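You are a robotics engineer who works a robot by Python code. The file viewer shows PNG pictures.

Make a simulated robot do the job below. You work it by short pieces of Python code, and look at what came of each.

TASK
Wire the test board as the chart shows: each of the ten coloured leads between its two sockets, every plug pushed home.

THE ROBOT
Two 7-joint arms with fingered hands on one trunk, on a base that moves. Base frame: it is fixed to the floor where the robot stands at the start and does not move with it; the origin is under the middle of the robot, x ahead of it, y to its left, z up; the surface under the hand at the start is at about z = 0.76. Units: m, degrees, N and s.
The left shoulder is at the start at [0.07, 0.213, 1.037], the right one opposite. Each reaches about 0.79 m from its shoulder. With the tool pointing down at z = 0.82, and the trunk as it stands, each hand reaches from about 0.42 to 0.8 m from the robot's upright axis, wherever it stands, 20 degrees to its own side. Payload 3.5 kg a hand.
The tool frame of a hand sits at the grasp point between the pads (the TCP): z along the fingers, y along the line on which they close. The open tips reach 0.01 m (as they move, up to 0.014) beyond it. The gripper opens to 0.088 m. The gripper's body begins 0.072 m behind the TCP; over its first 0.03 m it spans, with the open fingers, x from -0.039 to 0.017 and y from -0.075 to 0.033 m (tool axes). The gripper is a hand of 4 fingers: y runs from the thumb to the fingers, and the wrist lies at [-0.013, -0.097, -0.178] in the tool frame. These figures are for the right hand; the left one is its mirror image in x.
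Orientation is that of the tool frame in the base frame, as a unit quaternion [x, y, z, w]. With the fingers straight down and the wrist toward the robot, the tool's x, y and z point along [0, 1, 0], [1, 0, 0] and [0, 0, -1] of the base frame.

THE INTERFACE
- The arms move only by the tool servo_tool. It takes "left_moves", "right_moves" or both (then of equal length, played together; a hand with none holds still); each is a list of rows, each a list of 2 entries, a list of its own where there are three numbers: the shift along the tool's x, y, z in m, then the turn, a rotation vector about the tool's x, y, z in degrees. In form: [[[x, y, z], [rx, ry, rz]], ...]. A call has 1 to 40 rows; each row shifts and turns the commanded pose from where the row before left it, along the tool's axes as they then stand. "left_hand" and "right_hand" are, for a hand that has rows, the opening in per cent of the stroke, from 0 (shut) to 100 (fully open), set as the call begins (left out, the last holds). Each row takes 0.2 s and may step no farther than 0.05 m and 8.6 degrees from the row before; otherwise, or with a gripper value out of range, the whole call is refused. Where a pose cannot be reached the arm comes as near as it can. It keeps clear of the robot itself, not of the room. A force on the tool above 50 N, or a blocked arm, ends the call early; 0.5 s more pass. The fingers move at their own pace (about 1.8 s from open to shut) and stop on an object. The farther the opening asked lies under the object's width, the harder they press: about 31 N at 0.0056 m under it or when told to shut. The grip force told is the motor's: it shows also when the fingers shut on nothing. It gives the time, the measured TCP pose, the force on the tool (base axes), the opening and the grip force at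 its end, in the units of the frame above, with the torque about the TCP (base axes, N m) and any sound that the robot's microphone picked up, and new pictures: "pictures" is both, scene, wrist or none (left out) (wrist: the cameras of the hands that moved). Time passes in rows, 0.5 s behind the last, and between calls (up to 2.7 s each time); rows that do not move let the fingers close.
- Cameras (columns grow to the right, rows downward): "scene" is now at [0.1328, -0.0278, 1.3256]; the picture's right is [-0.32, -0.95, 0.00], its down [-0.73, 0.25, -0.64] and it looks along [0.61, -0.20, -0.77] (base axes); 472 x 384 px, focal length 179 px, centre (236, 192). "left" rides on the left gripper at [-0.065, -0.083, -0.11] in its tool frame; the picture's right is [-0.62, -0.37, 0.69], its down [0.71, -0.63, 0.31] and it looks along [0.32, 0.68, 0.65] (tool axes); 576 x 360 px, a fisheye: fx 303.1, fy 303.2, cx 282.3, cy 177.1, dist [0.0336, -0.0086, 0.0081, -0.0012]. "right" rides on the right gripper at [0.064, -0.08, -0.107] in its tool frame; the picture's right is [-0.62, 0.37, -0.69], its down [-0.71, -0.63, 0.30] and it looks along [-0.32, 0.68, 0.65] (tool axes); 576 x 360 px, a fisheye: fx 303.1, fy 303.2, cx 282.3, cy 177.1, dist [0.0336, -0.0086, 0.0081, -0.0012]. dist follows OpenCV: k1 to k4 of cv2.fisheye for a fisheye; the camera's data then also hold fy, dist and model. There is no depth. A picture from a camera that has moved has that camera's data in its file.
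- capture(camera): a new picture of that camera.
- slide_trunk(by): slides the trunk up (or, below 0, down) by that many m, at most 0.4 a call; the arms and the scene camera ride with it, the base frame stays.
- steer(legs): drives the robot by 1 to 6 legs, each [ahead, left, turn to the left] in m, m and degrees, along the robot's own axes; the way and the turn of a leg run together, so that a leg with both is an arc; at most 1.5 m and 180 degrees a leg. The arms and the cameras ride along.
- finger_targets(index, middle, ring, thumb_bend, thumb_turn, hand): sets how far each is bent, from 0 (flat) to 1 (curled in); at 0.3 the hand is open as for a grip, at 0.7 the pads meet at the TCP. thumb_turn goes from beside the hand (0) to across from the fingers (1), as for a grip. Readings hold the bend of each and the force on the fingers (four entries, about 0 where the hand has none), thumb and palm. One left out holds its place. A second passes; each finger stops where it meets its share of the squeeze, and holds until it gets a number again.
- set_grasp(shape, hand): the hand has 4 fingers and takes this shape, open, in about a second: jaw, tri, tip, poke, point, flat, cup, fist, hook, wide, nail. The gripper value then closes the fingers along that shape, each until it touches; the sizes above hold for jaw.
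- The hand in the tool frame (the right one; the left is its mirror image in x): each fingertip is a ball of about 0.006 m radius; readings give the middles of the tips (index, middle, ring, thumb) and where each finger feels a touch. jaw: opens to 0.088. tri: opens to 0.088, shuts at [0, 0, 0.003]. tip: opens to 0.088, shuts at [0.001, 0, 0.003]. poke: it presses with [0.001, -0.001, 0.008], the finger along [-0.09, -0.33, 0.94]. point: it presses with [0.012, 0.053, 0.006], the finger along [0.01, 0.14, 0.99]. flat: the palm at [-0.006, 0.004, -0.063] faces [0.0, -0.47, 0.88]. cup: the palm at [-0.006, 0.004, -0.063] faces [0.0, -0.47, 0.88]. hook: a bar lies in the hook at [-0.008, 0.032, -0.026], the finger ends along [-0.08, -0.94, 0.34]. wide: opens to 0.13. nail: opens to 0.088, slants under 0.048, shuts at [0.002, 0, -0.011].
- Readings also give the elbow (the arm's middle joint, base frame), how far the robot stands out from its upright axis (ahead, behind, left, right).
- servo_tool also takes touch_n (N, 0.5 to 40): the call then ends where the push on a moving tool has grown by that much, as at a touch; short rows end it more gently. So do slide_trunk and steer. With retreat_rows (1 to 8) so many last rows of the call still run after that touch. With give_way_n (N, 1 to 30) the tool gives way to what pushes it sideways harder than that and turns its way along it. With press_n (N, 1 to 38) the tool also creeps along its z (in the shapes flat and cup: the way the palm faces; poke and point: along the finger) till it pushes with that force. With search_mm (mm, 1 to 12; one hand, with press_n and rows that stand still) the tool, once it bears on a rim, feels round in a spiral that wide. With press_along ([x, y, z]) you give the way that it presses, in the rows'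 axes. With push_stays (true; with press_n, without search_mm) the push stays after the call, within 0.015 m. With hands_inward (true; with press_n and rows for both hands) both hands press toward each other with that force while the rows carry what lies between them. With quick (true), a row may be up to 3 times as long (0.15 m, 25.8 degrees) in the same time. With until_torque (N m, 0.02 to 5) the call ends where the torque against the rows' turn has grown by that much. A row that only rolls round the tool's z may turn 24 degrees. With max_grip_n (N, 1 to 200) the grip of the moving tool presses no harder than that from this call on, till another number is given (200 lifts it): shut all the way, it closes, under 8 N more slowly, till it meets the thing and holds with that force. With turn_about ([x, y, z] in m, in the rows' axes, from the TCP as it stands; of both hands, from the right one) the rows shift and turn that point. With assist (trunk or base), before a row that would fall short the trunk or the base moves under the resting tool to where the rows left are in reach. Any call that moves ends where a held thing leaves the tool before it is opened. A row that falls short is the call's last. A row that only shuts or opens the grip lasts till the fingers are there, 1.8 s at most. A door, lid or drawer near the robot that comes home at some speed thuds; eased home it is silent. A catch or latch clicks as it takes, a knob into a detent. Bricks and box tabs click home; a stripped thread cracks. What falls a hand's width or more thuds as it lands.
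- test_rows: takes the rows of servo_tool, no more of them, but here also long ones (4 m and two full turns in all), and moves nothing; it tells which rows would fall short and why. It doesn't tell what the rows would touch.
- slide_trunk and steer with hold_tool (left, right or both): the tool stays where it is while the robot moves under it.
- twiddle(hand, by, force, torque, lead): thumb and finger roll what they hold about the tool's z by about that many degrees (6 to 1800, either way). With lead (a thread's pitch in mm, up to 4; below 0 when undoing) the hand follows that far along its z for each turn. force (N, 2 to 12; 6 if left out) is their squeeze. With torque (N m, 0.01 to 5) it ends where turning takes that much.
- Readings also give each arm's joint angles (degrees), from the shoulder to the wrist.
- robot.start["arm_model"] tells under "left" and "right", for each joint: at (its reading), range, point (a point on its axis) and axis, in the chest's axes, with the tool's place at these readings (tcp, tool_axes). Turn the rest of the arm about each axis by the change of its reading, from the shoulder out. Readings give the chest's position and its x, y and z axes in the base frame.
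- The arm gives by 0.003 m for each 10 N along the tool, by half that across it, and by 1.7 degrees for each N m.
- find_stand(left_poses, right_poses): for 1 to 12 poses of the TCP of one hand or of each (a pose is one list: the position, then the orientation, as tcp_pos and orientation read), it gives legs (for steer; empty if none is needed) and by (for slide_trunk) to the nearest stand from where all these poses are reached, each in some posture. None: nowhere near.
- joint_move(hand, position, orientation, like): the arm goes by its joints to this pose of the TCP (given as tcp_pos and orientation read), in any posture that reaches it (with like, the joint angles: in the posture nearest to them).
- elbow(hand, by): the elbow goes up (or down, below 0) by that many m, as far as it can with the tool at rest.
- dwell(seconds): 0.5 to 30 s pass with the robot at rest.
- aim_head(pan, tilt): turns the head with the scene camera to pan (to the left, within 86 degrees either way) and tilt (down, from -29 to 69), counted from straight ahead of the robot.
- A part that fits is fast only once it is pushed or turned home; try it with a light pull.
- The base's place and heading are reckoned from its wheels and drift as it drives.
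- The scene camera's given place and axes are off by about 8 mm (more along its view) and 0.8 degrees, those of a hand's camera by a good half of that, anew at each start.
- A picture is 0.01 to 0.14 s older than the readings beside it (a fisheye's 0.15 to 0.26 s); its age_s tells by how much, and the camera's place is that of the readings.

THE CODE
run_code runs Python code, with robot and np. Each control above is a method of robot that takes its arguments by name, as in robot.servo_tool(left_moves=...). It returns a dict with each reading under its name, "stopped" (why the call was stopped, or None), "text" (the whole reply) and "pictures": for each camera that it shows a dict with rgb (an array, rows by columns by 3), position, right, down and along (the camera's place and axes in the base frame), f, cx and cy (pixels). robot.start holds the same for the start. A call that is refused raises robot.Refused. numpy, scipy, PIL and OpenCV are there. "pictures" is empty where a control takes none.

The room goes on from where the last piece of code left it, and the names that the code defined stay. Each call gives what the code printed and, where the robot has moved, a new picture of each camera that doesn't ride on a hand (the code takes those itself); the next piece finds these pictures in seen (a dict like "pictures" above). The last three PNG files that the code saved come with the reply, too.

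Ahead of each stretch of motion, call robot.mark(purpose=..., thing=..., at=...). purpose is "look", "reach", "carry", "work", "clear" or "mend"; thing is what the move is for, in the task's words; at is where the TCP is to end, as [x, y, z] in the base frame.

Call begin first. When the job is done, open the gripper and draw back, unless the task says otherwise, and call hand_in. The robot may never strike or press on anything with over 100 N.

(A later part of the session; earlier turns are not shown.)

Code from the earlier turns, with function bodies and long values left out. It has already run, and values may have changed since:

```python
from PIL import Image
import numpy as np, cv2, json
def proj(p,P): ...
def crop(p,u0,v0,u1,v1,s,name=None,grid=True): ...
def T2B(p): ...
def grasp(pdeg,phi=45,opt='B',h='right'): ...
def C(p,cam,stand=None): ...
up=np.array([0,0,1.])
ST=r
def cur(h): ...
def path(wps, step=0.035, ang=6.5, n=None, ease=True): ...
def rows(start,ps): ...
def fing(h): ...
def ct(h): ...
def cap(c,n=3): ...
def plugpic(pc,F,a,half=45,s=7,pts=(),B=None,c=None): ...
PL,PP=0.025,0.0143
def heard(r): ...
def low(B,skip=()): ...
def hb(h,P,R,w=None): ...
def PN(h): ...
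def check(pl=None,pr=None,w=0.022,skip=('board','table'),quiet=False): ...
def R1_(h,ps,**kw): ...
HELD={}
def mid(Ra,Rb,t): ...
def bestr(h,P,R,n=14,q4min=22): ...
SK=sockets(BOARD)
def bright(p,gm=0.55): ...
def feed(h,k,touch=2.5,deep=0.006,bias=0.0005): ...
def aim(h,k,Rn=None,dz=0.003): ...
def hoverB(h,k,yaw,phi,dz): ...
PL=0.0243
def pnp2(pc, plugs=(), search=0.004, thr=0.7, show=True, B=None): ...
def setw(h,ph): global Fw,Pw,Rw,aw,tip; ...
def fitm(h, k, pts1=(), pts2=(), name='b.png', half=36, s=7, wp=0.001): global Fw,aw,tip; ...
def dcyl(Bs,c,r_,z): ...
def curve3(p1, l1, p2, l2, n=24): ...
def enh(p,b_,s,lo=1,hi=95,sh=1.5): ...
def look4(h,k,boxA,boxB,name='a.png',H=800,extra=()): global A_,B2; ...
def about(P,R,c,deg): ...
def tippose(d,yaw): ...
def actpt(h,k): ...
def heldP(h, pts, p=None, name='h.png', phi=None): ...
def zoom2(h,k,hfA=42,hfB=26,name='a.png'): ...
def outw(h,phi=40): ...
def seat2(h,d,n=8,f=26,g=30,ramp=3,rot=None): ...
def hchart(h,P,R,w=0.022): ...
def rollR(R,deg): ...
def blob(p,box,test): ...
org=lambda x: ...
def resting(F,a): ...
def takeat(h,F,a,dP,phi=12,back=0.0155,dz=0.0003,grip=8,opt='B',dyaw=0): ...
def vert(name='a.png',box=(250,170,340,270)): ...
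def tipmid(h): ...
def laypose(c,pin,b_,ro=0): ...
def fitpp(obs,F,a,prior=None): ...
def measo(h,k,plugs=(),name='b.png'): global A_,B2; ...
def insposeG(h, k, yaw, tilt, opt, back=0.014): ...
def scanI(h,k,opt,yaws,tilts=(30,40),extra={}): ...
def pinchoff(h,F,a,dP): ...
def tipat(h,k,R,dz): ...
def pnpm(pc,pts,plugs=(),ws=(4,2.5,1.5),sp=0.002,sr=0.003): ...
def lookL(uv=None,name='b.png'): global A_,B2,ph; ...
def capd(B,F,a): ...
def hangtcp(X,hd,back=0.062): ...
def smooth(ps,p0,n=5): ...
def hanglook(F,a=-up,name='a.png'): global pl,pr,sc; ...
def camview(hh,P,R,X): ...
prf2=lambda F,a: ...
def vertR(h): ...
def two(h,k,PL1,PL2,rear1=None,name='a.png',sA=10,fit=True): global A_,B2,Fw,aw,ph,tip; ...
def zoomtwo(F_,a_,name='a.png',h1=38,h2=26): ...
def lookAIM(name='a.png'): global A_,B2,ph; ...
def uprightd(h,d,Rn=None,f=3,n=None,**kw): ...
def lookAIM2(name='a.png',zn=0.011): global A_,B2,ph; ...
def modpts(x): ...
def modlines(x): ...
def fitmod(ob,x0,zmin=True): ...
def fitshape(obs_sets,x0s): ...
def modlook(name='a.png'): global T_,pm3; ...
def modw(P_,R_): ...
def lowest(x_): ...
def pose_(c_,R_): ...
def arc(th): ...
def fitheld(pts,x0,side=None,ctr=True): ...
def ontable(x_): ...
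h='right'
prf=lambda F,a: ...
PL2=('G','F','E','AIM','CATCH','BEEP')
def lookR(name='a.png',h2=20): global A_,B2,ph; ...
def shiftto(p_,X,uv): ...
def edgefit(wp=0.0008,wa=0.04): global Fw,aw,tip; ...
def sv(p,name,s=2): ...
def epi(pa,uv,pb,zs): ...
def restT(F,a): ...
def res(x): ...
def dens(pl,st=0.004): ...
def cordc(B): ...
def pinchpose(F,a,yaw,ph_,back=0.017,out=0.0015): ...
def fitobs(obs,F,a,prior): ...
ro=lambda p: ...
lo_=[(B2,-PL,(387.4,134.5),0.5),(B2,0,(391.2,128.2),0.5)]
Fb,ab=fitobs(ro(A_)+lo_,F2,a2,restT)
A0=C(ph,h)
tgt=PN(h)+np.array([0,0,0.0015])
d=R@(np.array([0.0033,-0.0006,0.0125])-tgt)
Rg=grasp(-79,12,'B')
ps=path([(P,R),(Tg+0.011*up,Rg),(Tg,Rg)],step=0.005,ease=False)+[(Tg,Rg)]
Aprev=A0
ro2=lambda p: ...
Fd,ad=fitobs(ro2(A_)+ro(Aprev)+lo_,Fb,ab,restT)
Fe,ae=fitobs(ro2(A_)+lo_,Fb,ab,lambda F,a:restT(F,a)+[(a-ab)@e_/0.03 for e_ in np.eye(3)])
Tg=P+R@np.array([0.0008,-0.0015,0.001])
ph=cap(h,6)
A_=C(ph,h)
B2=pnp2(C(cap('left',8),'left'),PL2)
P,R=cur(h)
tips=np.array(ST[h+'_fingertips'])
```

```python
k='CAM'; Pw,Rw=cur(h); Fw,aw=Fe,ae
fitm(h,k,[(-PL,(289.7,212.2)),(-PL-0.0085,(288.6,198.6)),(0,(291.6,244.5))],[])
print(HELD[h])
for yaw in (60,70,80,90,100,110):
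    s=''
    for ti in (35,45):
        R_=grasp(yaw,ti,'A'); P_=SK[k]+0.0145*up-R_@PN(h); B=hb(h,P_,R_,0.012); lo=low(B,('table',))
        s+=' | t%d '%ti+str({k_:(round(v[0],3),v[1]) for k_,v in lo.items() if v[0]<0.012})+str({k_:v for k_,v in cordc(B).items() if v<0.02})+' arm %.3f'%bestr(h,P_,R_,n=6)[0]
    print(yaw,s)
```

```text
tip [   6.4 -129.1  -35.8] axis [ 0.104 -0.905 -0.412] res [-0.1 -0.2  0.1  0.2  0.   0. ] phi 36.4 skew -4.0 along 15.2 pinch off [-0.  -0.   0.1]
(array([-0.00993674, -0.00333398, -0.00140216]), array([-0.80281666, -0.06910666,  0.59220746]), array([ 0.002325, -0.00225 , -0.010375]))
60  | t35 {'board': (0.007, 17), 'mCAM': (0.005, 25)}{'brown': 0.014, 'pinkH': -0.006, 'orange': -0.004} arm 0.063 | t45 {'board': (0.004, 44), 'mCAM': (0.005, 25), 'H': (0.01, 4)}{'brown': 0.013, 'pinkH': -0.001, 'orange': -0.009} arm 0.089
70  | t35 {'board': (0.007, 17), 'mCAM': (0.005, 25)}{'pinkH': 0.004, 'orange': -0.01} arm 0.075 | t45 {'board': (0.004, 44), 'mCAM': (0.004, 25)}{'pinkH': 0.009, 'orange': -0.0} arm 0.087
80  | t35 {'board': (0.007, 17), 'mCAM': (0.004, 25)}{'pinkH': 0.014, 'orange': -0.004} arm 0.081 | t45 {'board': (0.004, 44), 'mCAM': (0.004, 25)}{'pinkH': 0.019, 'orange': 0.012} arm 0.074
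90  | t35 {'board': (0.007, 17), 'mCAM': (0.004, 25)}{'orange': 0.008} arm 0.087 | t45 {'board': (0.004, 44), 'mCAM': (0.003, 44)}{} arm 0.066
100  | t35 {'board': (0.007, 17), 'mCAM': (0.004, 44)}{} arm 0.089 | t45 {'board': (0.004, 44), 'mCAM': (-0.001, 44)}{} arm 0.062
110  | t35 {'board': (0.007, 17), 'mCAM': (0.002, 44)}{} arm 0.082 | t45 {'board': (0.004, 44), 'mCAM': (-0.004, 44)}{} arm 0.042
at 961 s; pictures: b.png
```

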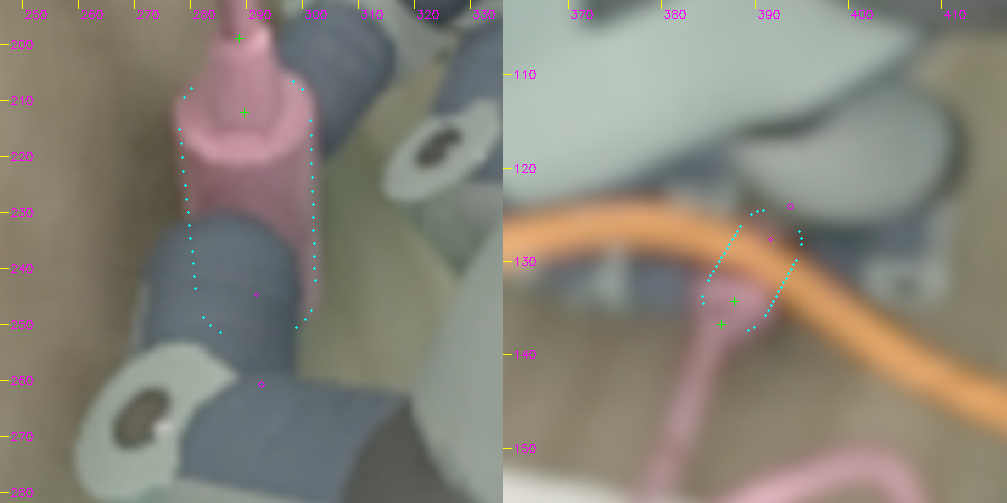

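```python
YAW=90; P,R=cur(h); Pe,Re=hoverB(h,k,YAW,44,0.018); print(np.round(Pe,4))
wp=[(P,R),(P+np.array([0,0.002,0.022]),mid(R,Re,0.1)),(np.array([0.858,-0.155,0.835]),mid(R,Re,0.6)),(Pe+np.array([0,-0.022,0.014]),mid(R,Re,0.95)),(Pe,Re)]
ps=path(wp,step=0.014,ang=5)
check(pr=ps,w=0.012,skip=('table',))
F,a,c=HELD[h]
for P_,R_ in ps: 
    print(np.round(P_+R_@(F+PP*a),3),np.round(P_+R_@(F-(PL+0.0085)*a),3),cordc(hb(h,P_,R_,0.012)))
t=robot.test_rows(right_moves=rows(cur(h),ps))['text']; print(t[:30])
```

```text
[ 0.8572 -0.0684  0.8342]
right 16 rows; near: {} end q [ 80.  22.  11.  61. -45.   3.  -4.] 
arm gap 0.161
[ 0.859 -0.207  0.767] [ 0.855 -0.165  0.788] {'brown': 0.016, 'pinkH': 0.023, 'orange': 0.021}
[ 0.859 -0.205  0.779] [ 0.855 -0.164  0.802] {'brown': 0.028, 'pinkH': 0.031, 'orange': 0.027}
[ 0.858 -0.203  0.787] [ 0.855 -0.164  0.814] {'brown': 0.042, 'pinkH': 0.043, 'orange': 0.035}
[ 0.858 -0.199  0.795] [ 0.855 -0.163  0.825] {'brown': 0.056, 'pinkH': 0.056, 'orange': 0.044}
[ 0.857 -0.195  0.803] [ 0.856 -0.16   0.835] {'brown': 0.07, 'pinkH': 0.069, 'orange': 0.052}
[ 0.857 -0.189  0.809] [ 0.856 -0.158  0.844] {'brown': 0.082, 'pinkH': 0.078, 'orange': 0.06}
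[ 0.856 -0.183  0.815] [ 0.856 -0.154  0.852] {'brown': 0.092, 'pinkH': 0.074, 'orange': 0.067}
[ 0.856 -0.176  0.819] [ 0.856 -0.15   0.858] {'brown': 0.095, 'pinkH': 0.07, 'orange': 0.074}
[ 0.855 -0.167  0.822] [ 0.856 -0.144  0.863] {'brown': 0.089, 'pinkH': 0.064, 'orange': 0.077}
[ 0.855 -0.155  0.824] [ 0.856 -0.135  0.867] {'brown': 0.08, 'pinkH': 0.055, 'orange': 0.077}
[ 0.854 -0.139  0.827] [ 0.856 -0.123  0.871] {'brown': 0.068, 'pinkH': 0.044, 'orange': 0.073}
[ 0.854 -0.123  0.828] [ 0.856 -0.11   0.873] {'brown': 0.056, 'pinkH': 0.035, 'orange': 0.069}
[ 0.853 -0.108  0.829] [ 0.856 -0.098  0.875] {'brown': 0.047, 'pinkH': 0.027, 'orange': 0.064}
[ 0.853 -0.095  0.827] [ 0.856 -0.087  0.873] {'brown': 0.039, 'pinkH': 0.02, 'orange': 0.057}
[ 0.853 -0.083  0.818] [ 0.856 -0.076  0.865] {'brown': 0.033, 'pinkH': 0.015, 'orange': 0.046}
[ 0.853 -0.078  0.814] [ 0.856 -0.072  0.86 ] {'brown': 0.03, 'pinkH': 0.014, 'orange': 0.04}
every row is in reach
right fi
at 961 s; pictures: scene
```

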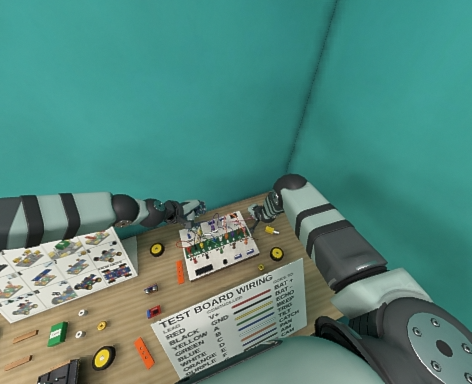

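```python
robot.mark(purpose='carry',thing='second pink plug to socket CAM',at=list(T2B(Pe)))
r=R1_(h,ps+[ps[-1]]); fing(h); print(heard(r))
PL1=('G','H','F','E','TILT'); PL2=('G','F','E','AIM','CATCH','BEEP','H')
lookR('a.png'); sv(A_,'b.png'); Image.fromarray(crop(bright(B2),300,110,440,230,7)).save('c.png')
```

```text
t 964.6 stopped None base [0.3113, 0.0254, -18.6] chest [0.3173, 0.0218, 1.2613]
right T [ 0.8544 -0.0691  0.8359] F [-0.1, 0.5, -0.4] w 0.0056 gf 8.9 q [81.4, 22.4, 10.3, 63.5, -45.6, 4.0, -5.5] elbT [ 0.616 -0.23   1.191]
  err right [-2.8 -0.7  1.7] [-0.  -0.3  0.1]
right ff [8.0, 0.1, 0.1, 0.0, 8.1, 0.1] tips [0.0032, 0.0072, -0.011] [0.002, -0.0125, -0.0111] ['right_touch: [[0.0008, 0.0042, -0.0082], -, -, [0.0009, -0.008, -0.0089]]']
[]
pnp2 [] [-2.2 -0.9  1.4] [ 0.07 -0.28 -0.04]
pose diff [ 1.2  3.5 -0.7]
pnp2 [] [-1.3  0.2  0.5] [ 0.01 -0.1   0.09]
pred tip [-1.4  2.8 18.9] [-0.063 -0.13  -0.99 ] pinch [ 0.4  6.7 47.3]
at 965 s; pictures: scene, a.png, b.png, c.png
```

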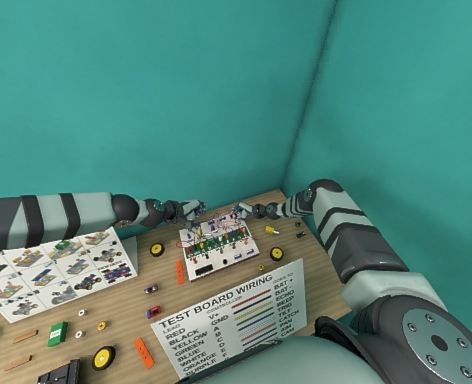

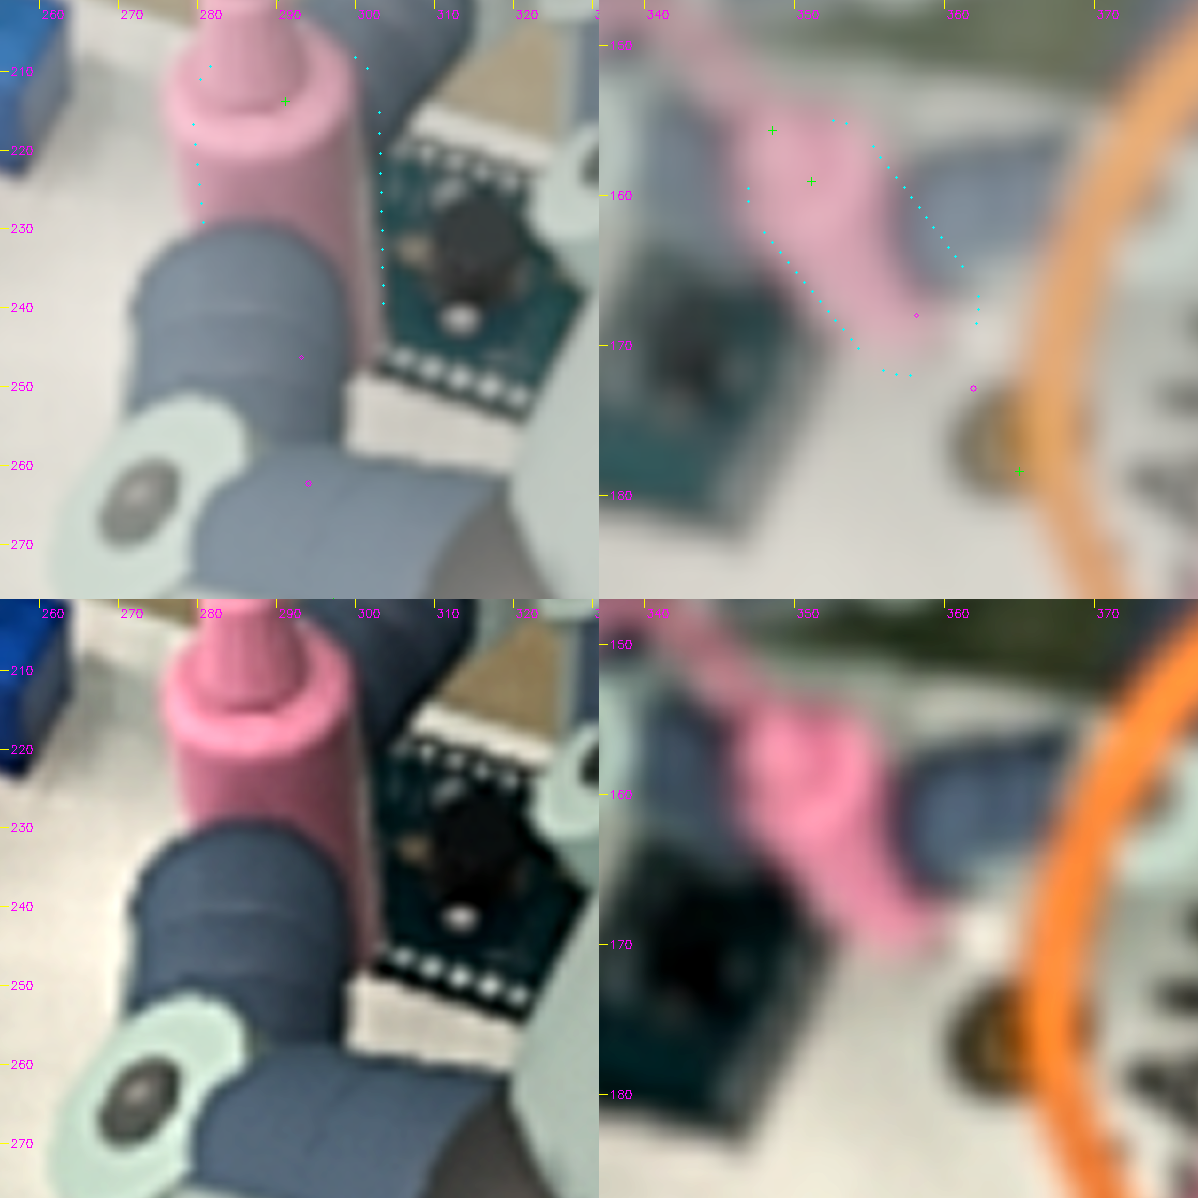

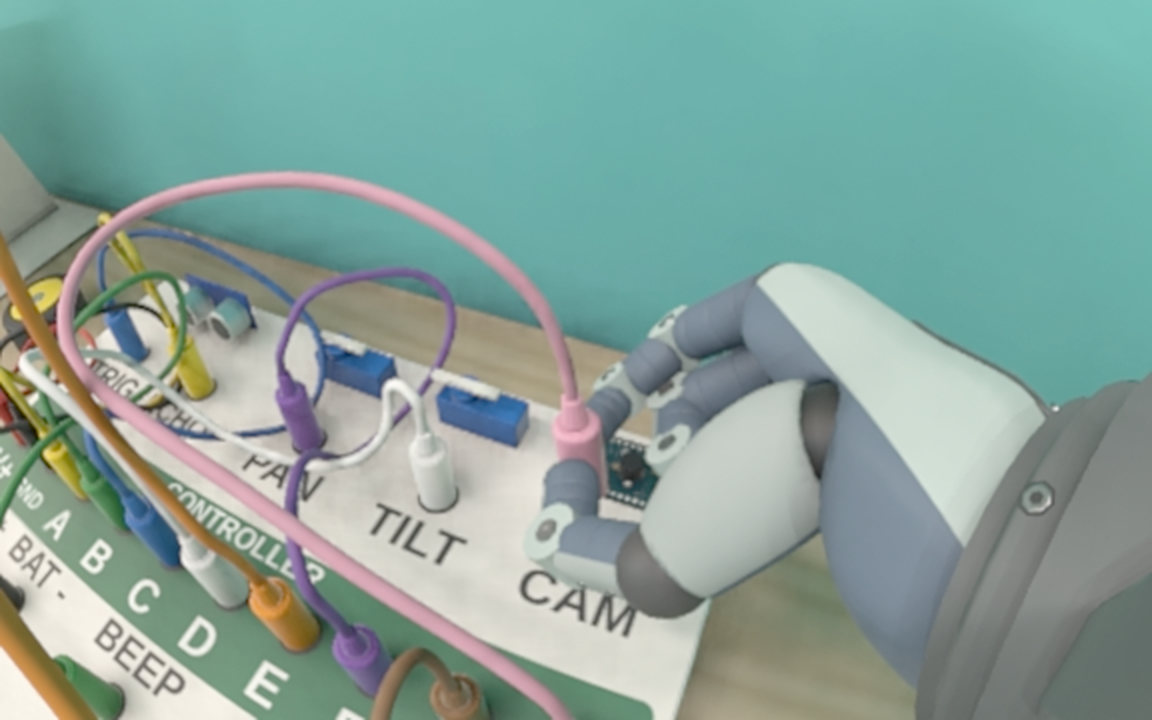

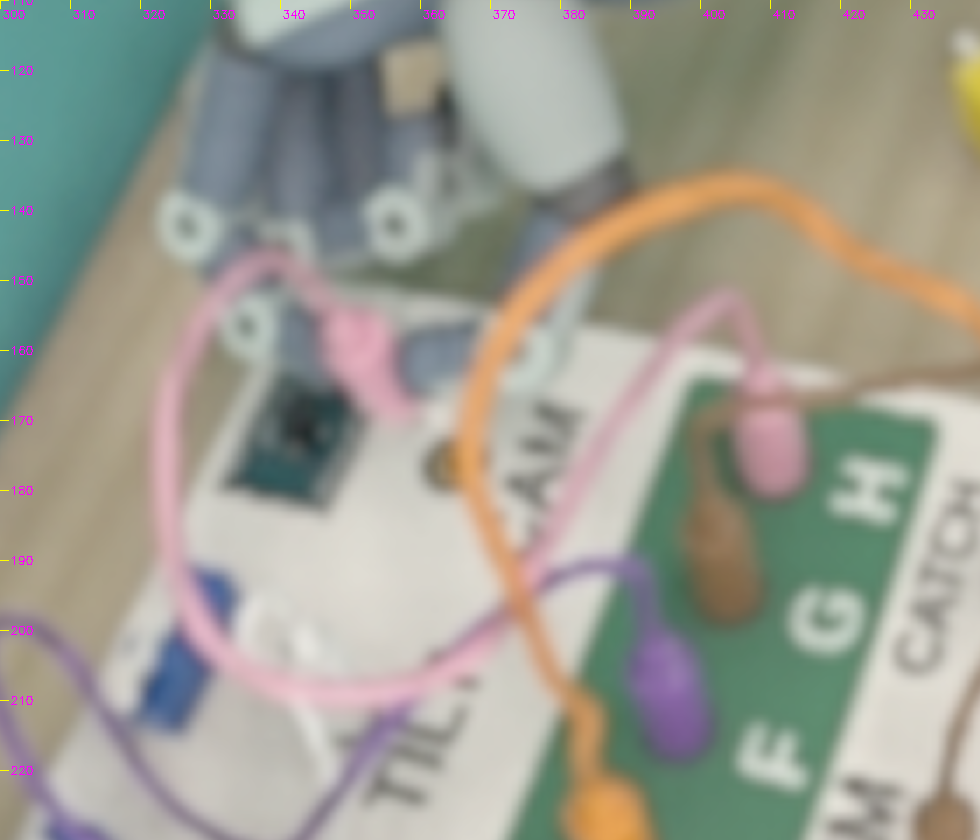

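```python
print(np.round(proj(B2,SK['CAM']),1),np.round(proj(B2,SK['H']),1),np.round(proj(A_,SK['CAM']),1),np.round(proj(A_,SK['TILT']),1))
B2s=B2; B2=shiftto(B2s,SK['CAM'],(364.0,176.6))
fitm(h,k,[(-PL,(287.6,211.2)),(0,(292.2,243.0))],[(-PL,(350.5,158.2)),(0,(356.6,166.8))])
Image.fromarray(np.hstack([crop(bright(A_),195,205,245,265,10),crop(bright(A_),262,180,312,240,10)])).save('c.png')
```

```text
[365.  178.4] [410.8 178.7] [297.2 277.2] [217.8 247.5]
tip [-0.1  3.3 20.3] axis [-0.013 -0.16  -0.987] res [-0.1  0.5 -0.2  0.2 -0.9 -0.6 -0.6 -0.8] phi 34.6 skew -1.1 along 12.9 pinch off [-0.1  1.  -0.2]
at 965 s; pictures: b.png, c.png
```

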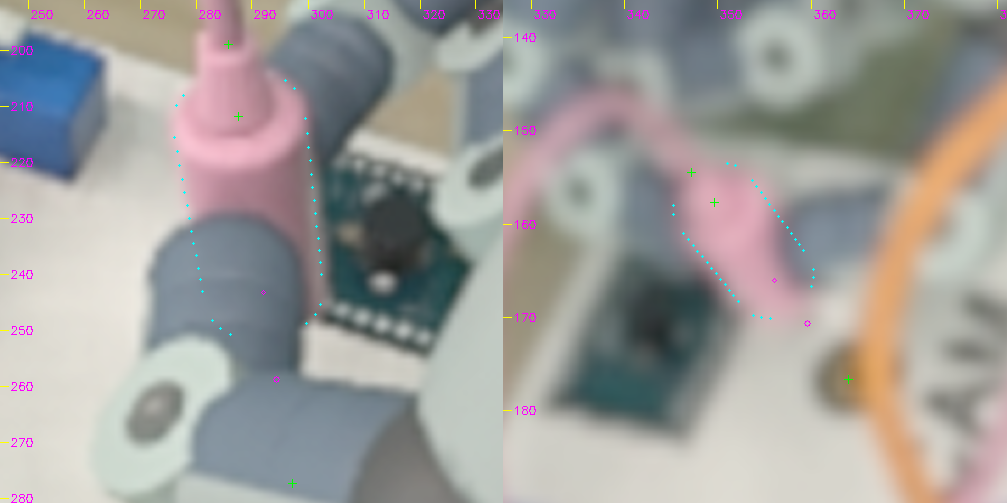

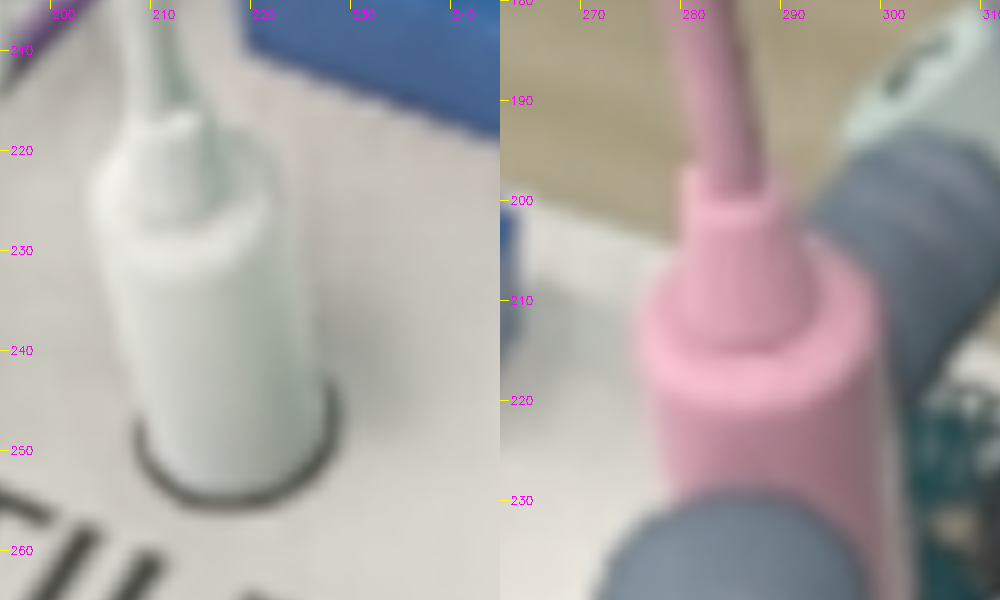

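```python
fitm(h,k,[(-PL,(287.7,212.0)),(-PL-0.0085,(285.4,197.8)),(0,(292.8,244.5))],[(-PL,(350.5,158.4)),(0,(356.8,167.3))],name='c.png')
ps=aim(h,k); 
t=robot.test_rows(right_moves=rows(cur(h),ps))['text']; print(t[:30], {k_:(round(v[0],3),v[1]) for k_,v in low(hb(h,*ps[-1],0.012),('table',)).items() if v[0]<0.02})
robot.mark(purpose='work',thing='second pink plug into socket CAM',at=list(T2B(ps[-1][0]-0.016*up)))
r=R1_(h,ps,touch_n=2.5); fing(h); lookR('a.png')
```

```text
tip [-1.   2.5 19.8] axis [-0.052 -0.186 -0.981] res [-0.2 -0.2  0.1  0.7 -0.3  0.2 -1.2 -0.4 -0.2 -1.3] phi 33.2 skew -3.3 along 13.5 pinch off [ 0.   1.  -0.2]
every row is in reach
right fi {'mCAM': (0.016, 44)}
t 966.0 stopped None base [0.3113, 0.0254, -18.6] chest [0.3173, 0.0217, 1.2613]
right T [ 0.8565 -0.0706  0.8179] F [-0.6, -0.9, 0.3] w 0.0061 gf 8.9 q [77.0, 21.9, 11.6, 57.5, -45.9, 2.6, -4.2] elbT [ 0.613 -0.226  1.169]
  err right [ 1.2  1.3 -1.3] [0.1 0.1 0.1]
right ff [7.6, 0.0, 0.1, 0.0, 7.7, 0.0] tips [0.0032, 0.0072, -0.0103] [0.0036, -0.0119, -0.0122] ['right_touch: [[0.0017, 0.0045, -0.0092], -, -, [0.0017, -0.008, -0.0087]]']
pnp2 [] [-1.6 -0.5  2.1] [ 0.04 -0.06  0.03]
pose diff [ 0.9  2.2 -0.8]
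pnp2 [] [-1.2  0.2  0.5] [-0.   -0.12  0.06]
pred tip [ 0.8 -0.2  1.7] [-0.054 -0.186 -0.981] pinch [ 2.5  4.3 30. ]
at 966 s; pictures: scene, c.png, a.png
```

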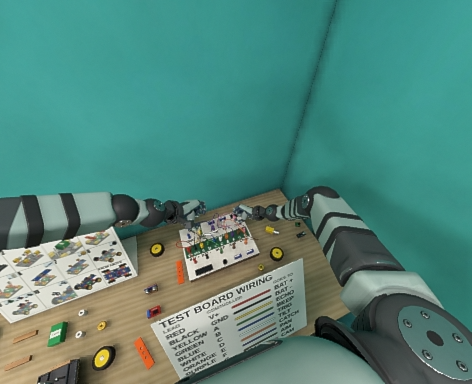

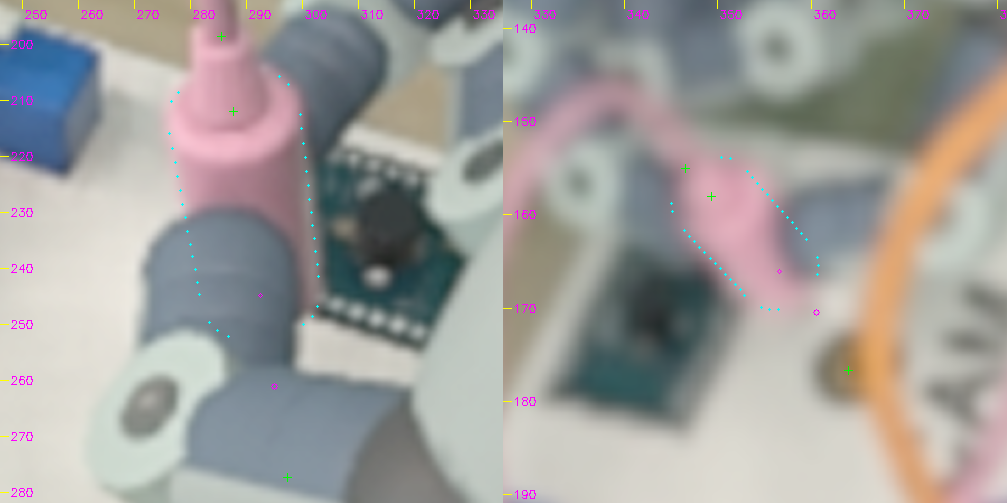

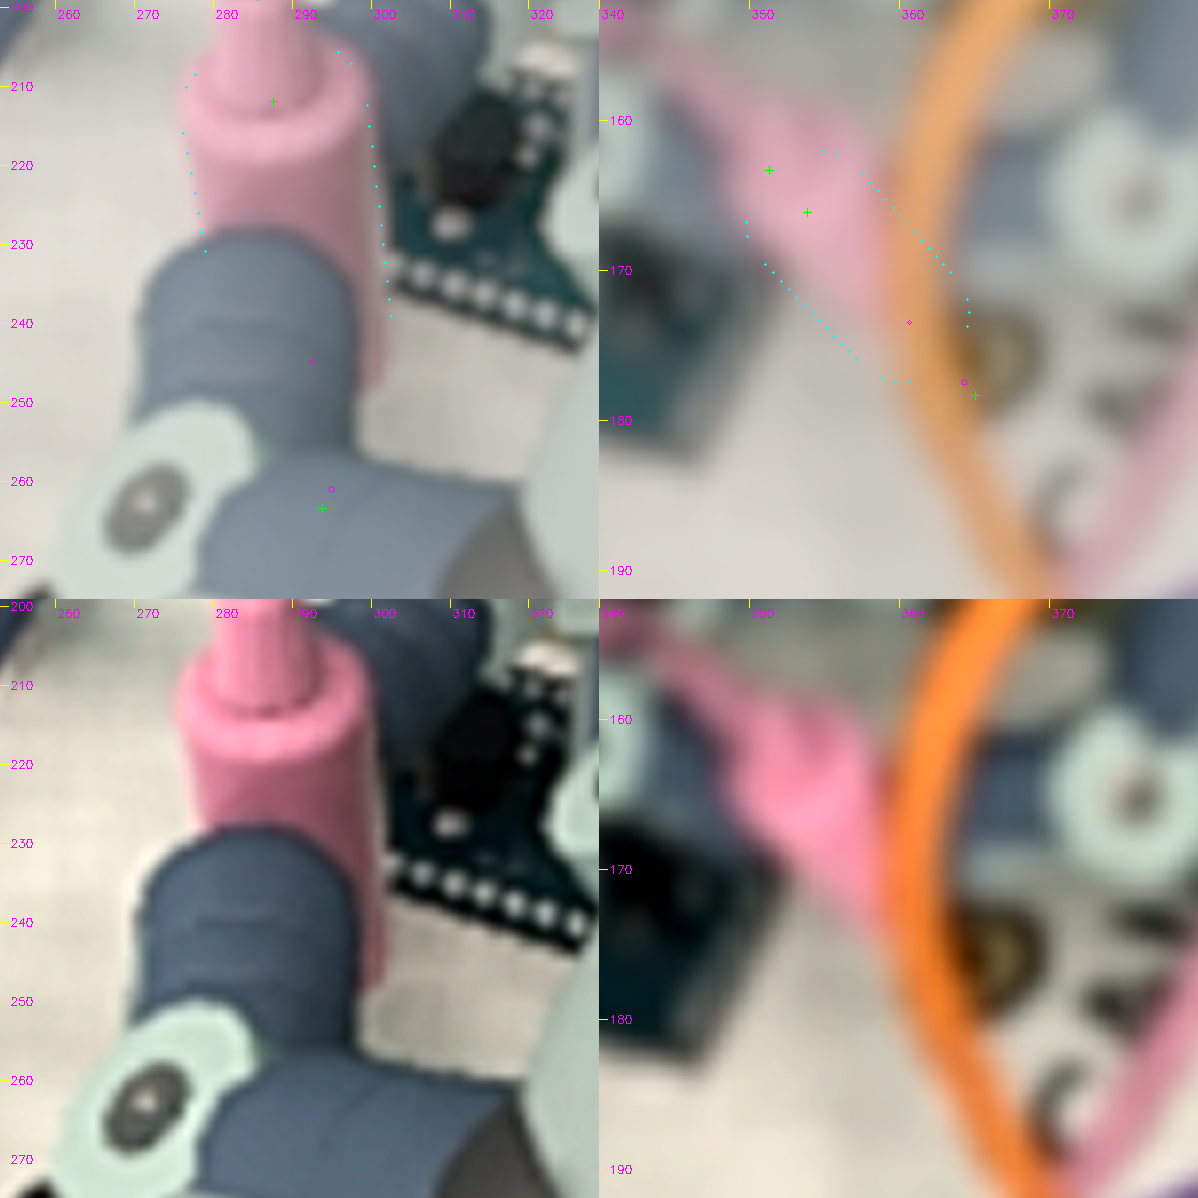

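```python
feed(h,k,touch=2,deep=0.005); lookR('a.png')
```

```text
t 968.5 stopped stopped in row 9 (right hand): the force on the tool changed by as much as was asked; the commanded pose now lies on the row's line, as far along as the tool got base [0.3113, 0.0254, -18.6] chest [0.3174, 0.0218, 1.2613]
right T [ 0.8577 -0.0712  0.8145] F [0.1, 0.2, 0.2] w 0.0061 gf 9.2 q [76.0, 21.6, 12.0, 55.8, -45.8, 2.1, -3.7] elbT [ 0.61  -0.222  1.167]
  err right [ 2.  -0.9  2.6] [-0.1 -0.1 -0.1]
tip rel socket mm [ 2.  -0.9 -1.7] F [0.1, 0.2, 0.2]
right ff [7.8, 0.1, 0.0, 0.0, 7.8, 0.0] tips [0.0032, 0.0072, -0.0103] [0.0036, -0.0119, -0.0122] ['right_touch: [[0.002, 0.0041, -0.0097], -, -, [0.0027, -0.0084, -0.0093]]']
pnp2 [] [-2.4 -0.6  2. ] [ 0.04 -0.17 -0.03]
pose diff [ 0.9  3.8 -1.4]
pnp2 [] [-1.2  0.2  0.5] [-0.   -0.13  0.06]
pred tip [ 2.   0.7 -2.3] [-0.054 -0.187 -0.981] pinch [ 3.5  5.3 26.5]
at 969 s; pictures: scene, a.png
```

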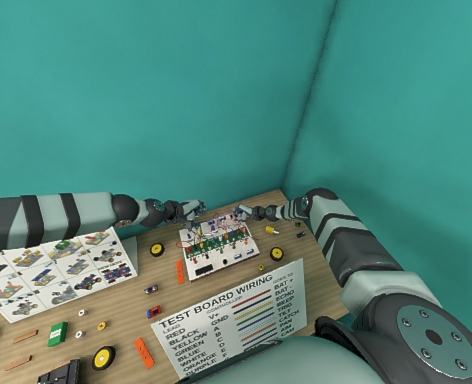

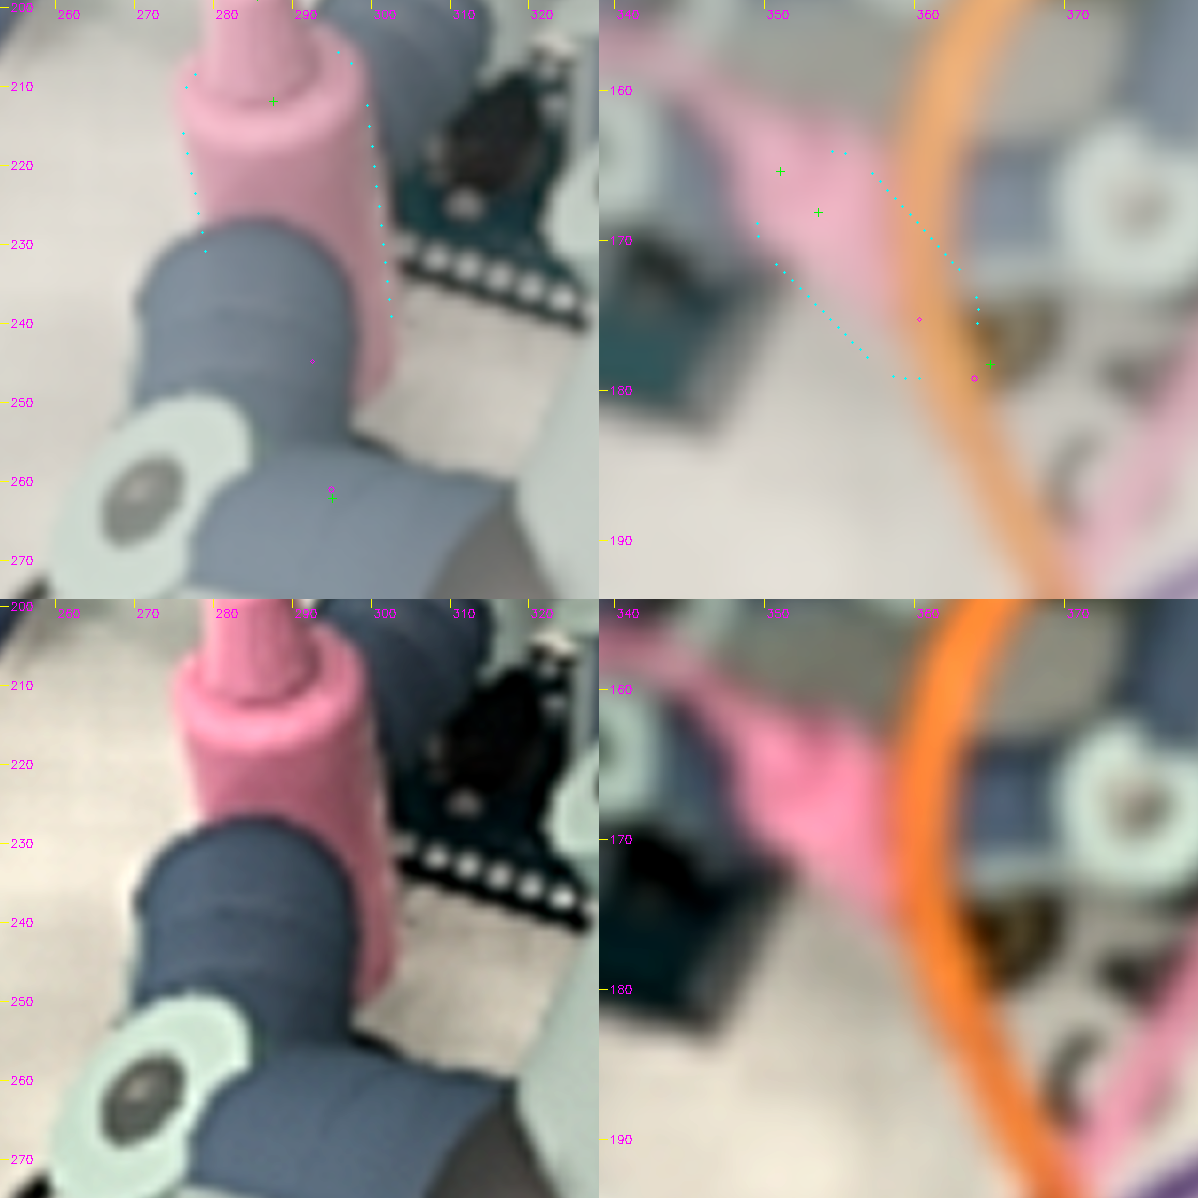

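```python
B2s=B2; B2=shiftto(B2s,SK['CAM'],(365.1,176.3)); A_=shiftto(A_,SK['CAM'],(294.5,262.5)); setw(h,ph)
Image.fromarray(np.hstack([crop(bright(A_),266,190,316,270,10),crop(bright(B2),340,150,380,190,20)[:800]])).save('c.png')
fitm(h,k,[(-PL,(286.9,211.0)),(0,(293.8,244.6))],[(-PL,(353.2,165.8)),(0,(360.6,173.3))],name='b.png')
```

```text
pose diff [ 1.1  3.6 -1.2]
tip [ 2.1 -0.7 -1.6] axis [-0.063 -0.227 -0.972] res [ 0.1  0.1 -0.2  0.1 -0.   0.1 -0.3 -0.8] phi 30.8 skew -3.9 along 14.6 pinch off [ 0.2  0.8 -0.2]
at 969 s; pictures: c.png, b.png
```

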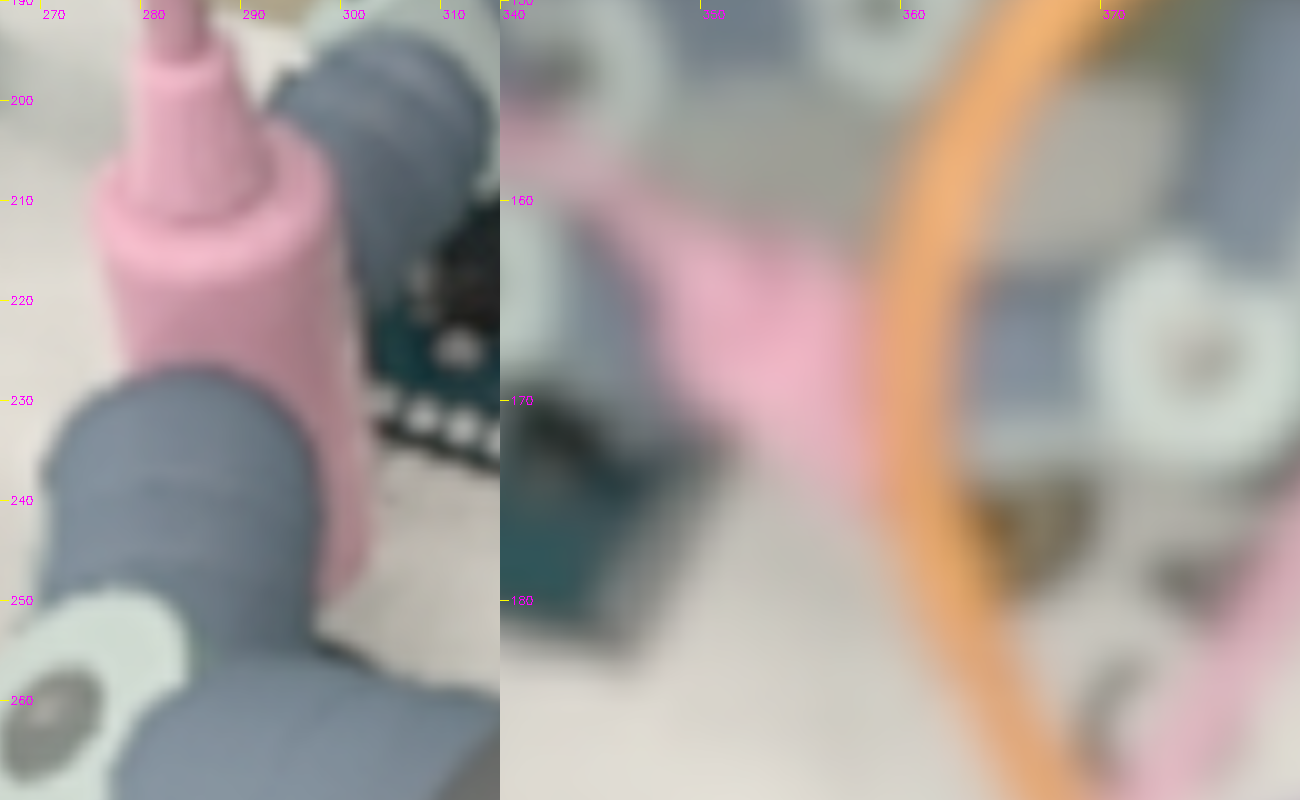

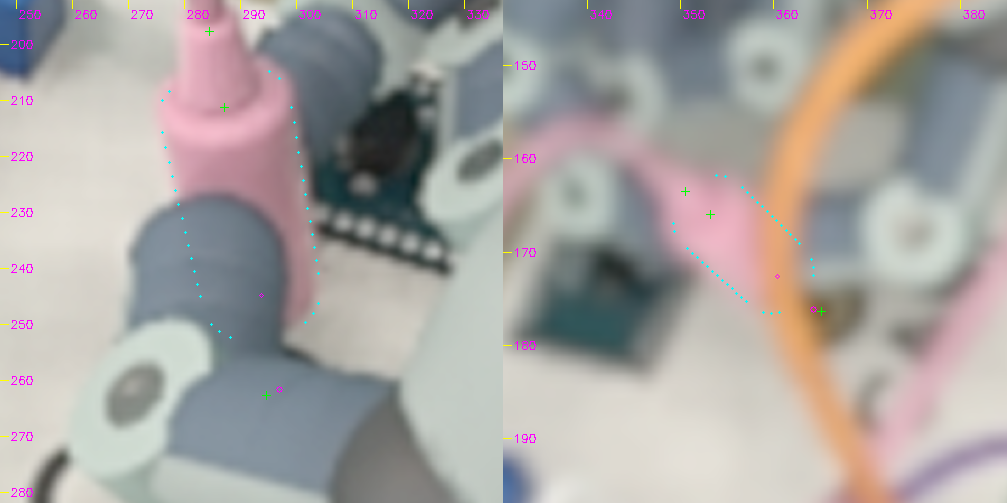

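```python
r=uprightd(h,(-0.002,0.0002,0),None,f=2); lookR('a.png')
```

```text
t 970.0 stopped None base [0.3113, 0.0254, -18.6] chest [0.317, 0.0221, 1.2613]
right T [ 0.855  -0.0708  0.8129] F [-0.5, 1.1, 4.0] w 0.0062 gf 9.0 q [75.4, 21.6, 12.1, 55.5, -45.9, 2.2, -3.8] elbT [ 0.609 -0.221  1.164]
  err right [-0.7  0.3 -1.6] [-0.   0.   0.1]
right ff [8.1, 0.1, 0.0, 0.0, 8.2, 0.0] tips [0.0032, 0.0072, -0.0103] [0.0036, -0.0119, -0.0122] ['right_touch: [[0.0025, 0.0035, -0.0082], -, -, [0.002, -0.0082, -0.009]]']
[] mean F (T) [0.2 0.8 2.4] pinch moved [-2.7  0.5 -1.6] outw [ 1.1 -2.7]
pnp2 [] [-2.2 -0.   2.6] [ 0.02 -0.17 -0.03]
pose diff [ 1.7  3.7 -1.9]
pnp2 [] [-1.4  0.3  0.5] [-0.   -0.11  0.09]
pred tip [ 0.  -0.2 -3.9] [-0.062 -0.227 -0.972] pinch [ 1.5  5.9 24. ]
at 970 s; pictures: scene, a.png
```

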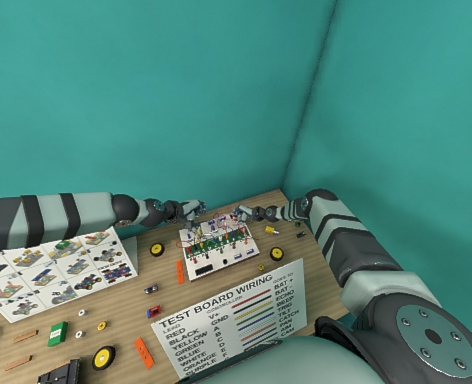

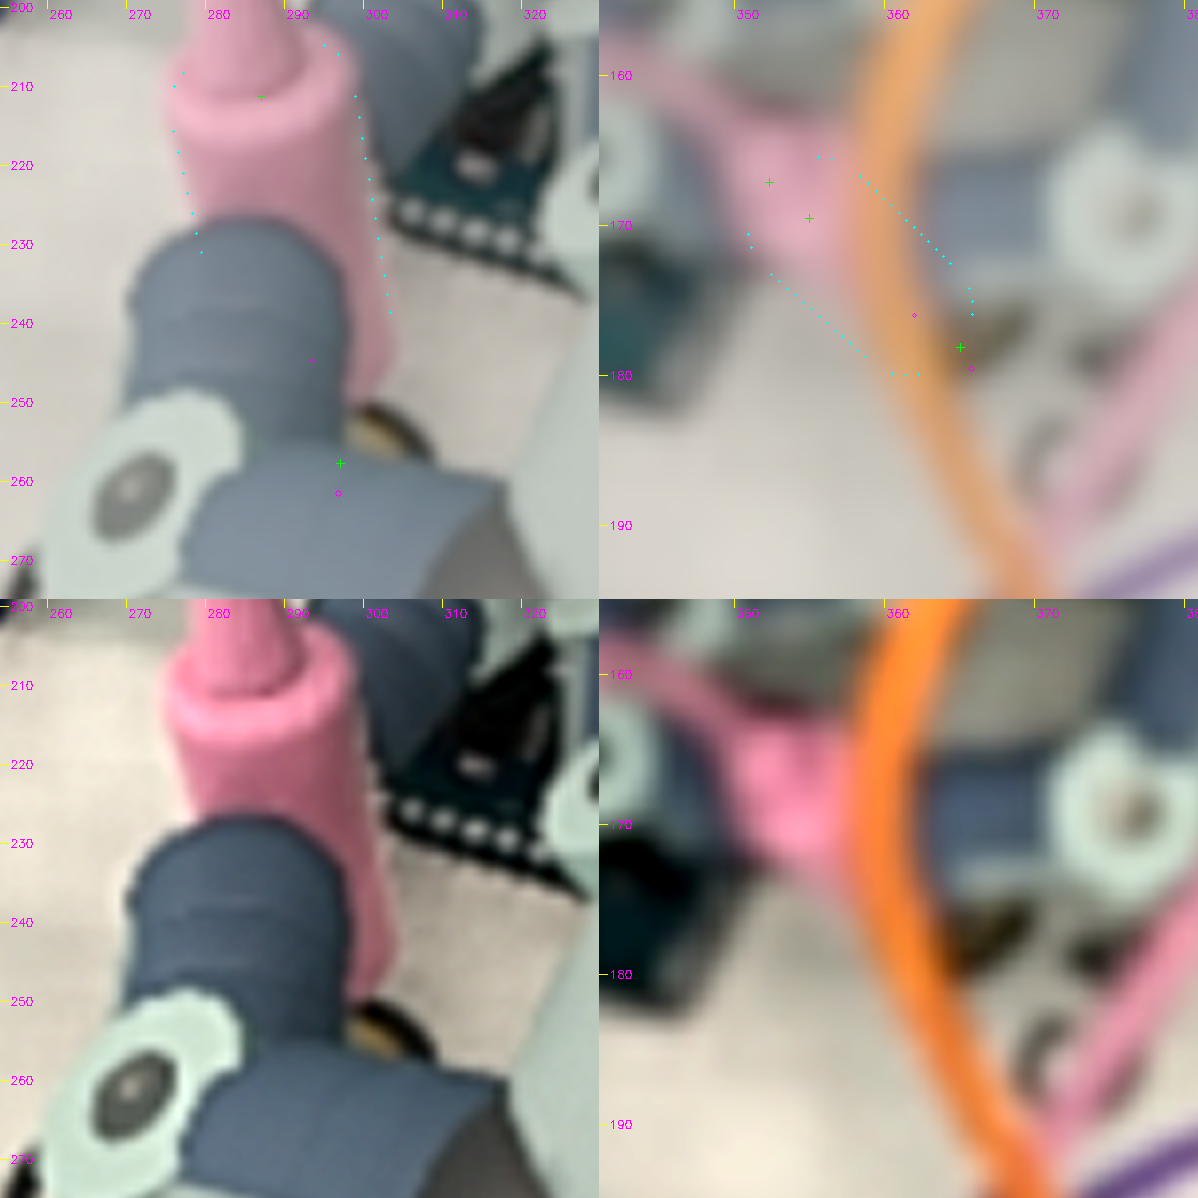

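```python
r=uprightd(h,(-0.0005,-0.0056,0),grasp(90,37,'A'),f=3,max_grip_n=12,right_hand=0); lookR('a.png')
Fw=SK[k]+0.009*up; aw=-up
for p in (A_,B2):
    print([np.round(proj(p,SK[k]+z*up),1) for z in (0,0.009,0.009+PL,0.009+PL+0.0085)])
Image.fromarray(np.hstack([plugpic(bright(A_),Fw,aw,45,7,pts=[SK[k],Fw-PL*aw,Fw-(PL+0.0085)*aw]),plugpic(bright(B2),Fw,aw,21,15,pts=[SK[k],Fw-PL*aw,Fw-(PL+0.0085)*aw])])).save('a.png')
```

```text
t 971.7 stopped None base [0.3113, 0.0254, -18.6] chest [0.3172, 0.0222, 1.2613]
right T [ 0.8549 -0.0774  0.8096] F [-0.9, 1.4, 1.3] w 0.0056 gf 12.3 q [82.7, 19.2, 7.8, 64.9, -38.2, 7.6, -7.4] elbT [ 0.624 -0.214  1.2  ]
  err right [ 0.4  0.5 -2.4] [0.  0.1 0.1]
right ff [10.1, 0.0, 0.0, 0.1, 10.8, 0.0] tips [0.0041, 0.0072, -0.0106] [0.0031, -0.0113, -0.0113] ['right_touch: [[0.0029, 0.0041, -0.0076], -, -, [0.0012, -0.0081, -0.0085]]']
[] mean F (T) [-0.5  1.2  1.2] pinch moved [-0.1 -5.1 -2.4] outw [ 0.5 -3.2]
pnp2 [] [-1.9 -0.3  0.6] [ 0.07 -0.21 -0.08]
pose diff [ 0.1  2.6 -0.4]
pnp2 [] [-1.1  0.1  0.6] [ 0.02 -0.13  0.05]
pred tip [ -1.9 -10.7  -3.6] [-0.068 -0.376 -0.924] pinch [ 0.2 -0.  22.6]
[array([282.1, 248.1]), array([285., 240.]), array([294.3, 213.9]), array([298.1, 203.1])]
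[array([365. , 178.5]), array([363.5, 175. ]), array([359.1, 164.9]), array([357.4, 161.2])]
at 972 s; pictures: scene, a.png
```

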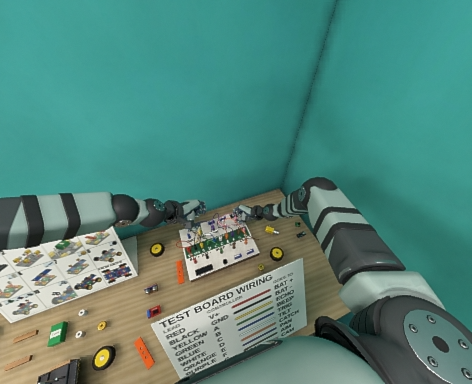

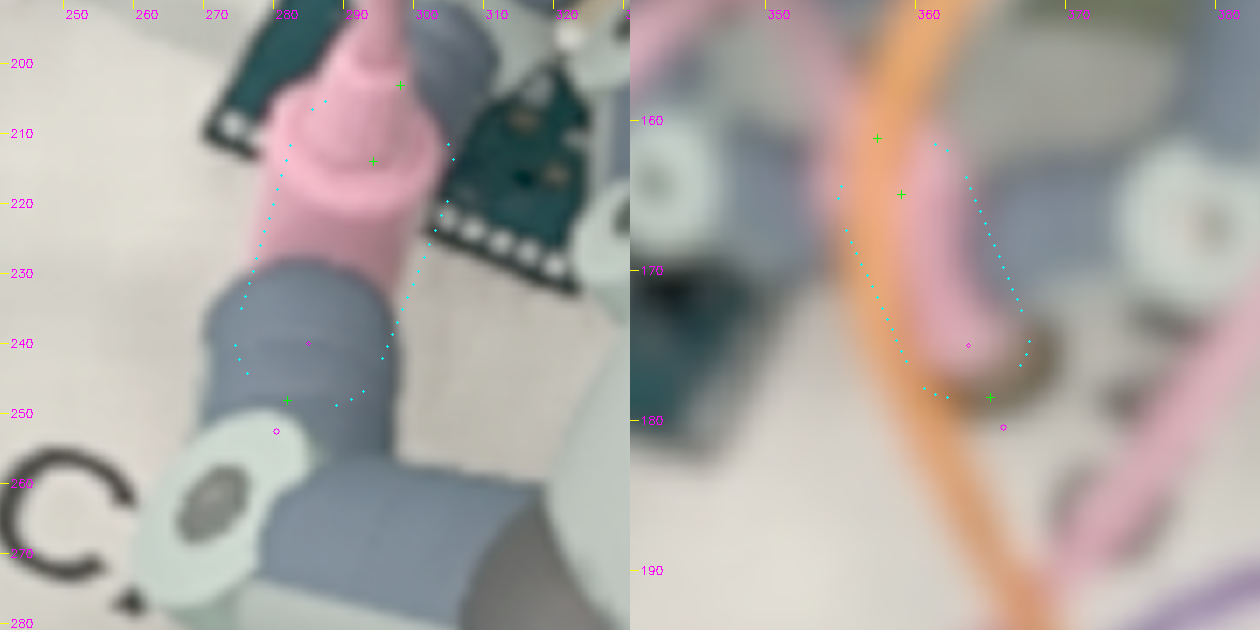

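```python
r=seat2(h,(-0.0018,-0.0012,0),n=8,f=22,g=30); lookR('a.png'); sv(A_,'b.png')
```

```text
t 973.6 stopped None base [0.3113, 0.0254, -18.6] chest [0.3144, 0.0238, 1.2611]
right T [ 0.8565 -0.0803  0.7983] F [-2.1, -1.6, 19.6] w 0.0048 gf 30.0 q [78.4, 19.0, 8.9, 59.0, -39.2, 6.5, -6.5] elbT [ 0.618 -0.212  1.179]
  err right [  3.4  -1.8 -11.3] [ 0.4 -0.7 -0.1]
right ff [29.8, 0.0, 0.0, 0.1, 32.4, 0.0] tips [0.0031, 0.0071, -0.0115] [0.0074, -0.0126, -0.0114] ['right_touch: [[0.0018, 0.0025, -0.0049], -, -, [0.0057, -0.0091, -0.0072]]']
['heard: snap'] moved mm [  1.6  -3.  -11.3] F (T) [-1.6 -2.1 19.6] outw [ 2.1 -5.2]
pnp2 [] [-2.  -0.5  0. ] [0.01 0.01 0.08]
pose diff [-0.9  2.1  0. ]
pnp2 [] [-1.1  0.5  0.2] [-0.06 -0.15  0.03]
pred tip [ -1.2 -14.  -14.7] [-0.058 -0.37  -0.927] pinch [-0.4 -1.8 12.1]
at 974 s; pictures: scene, a.png, b.png
```

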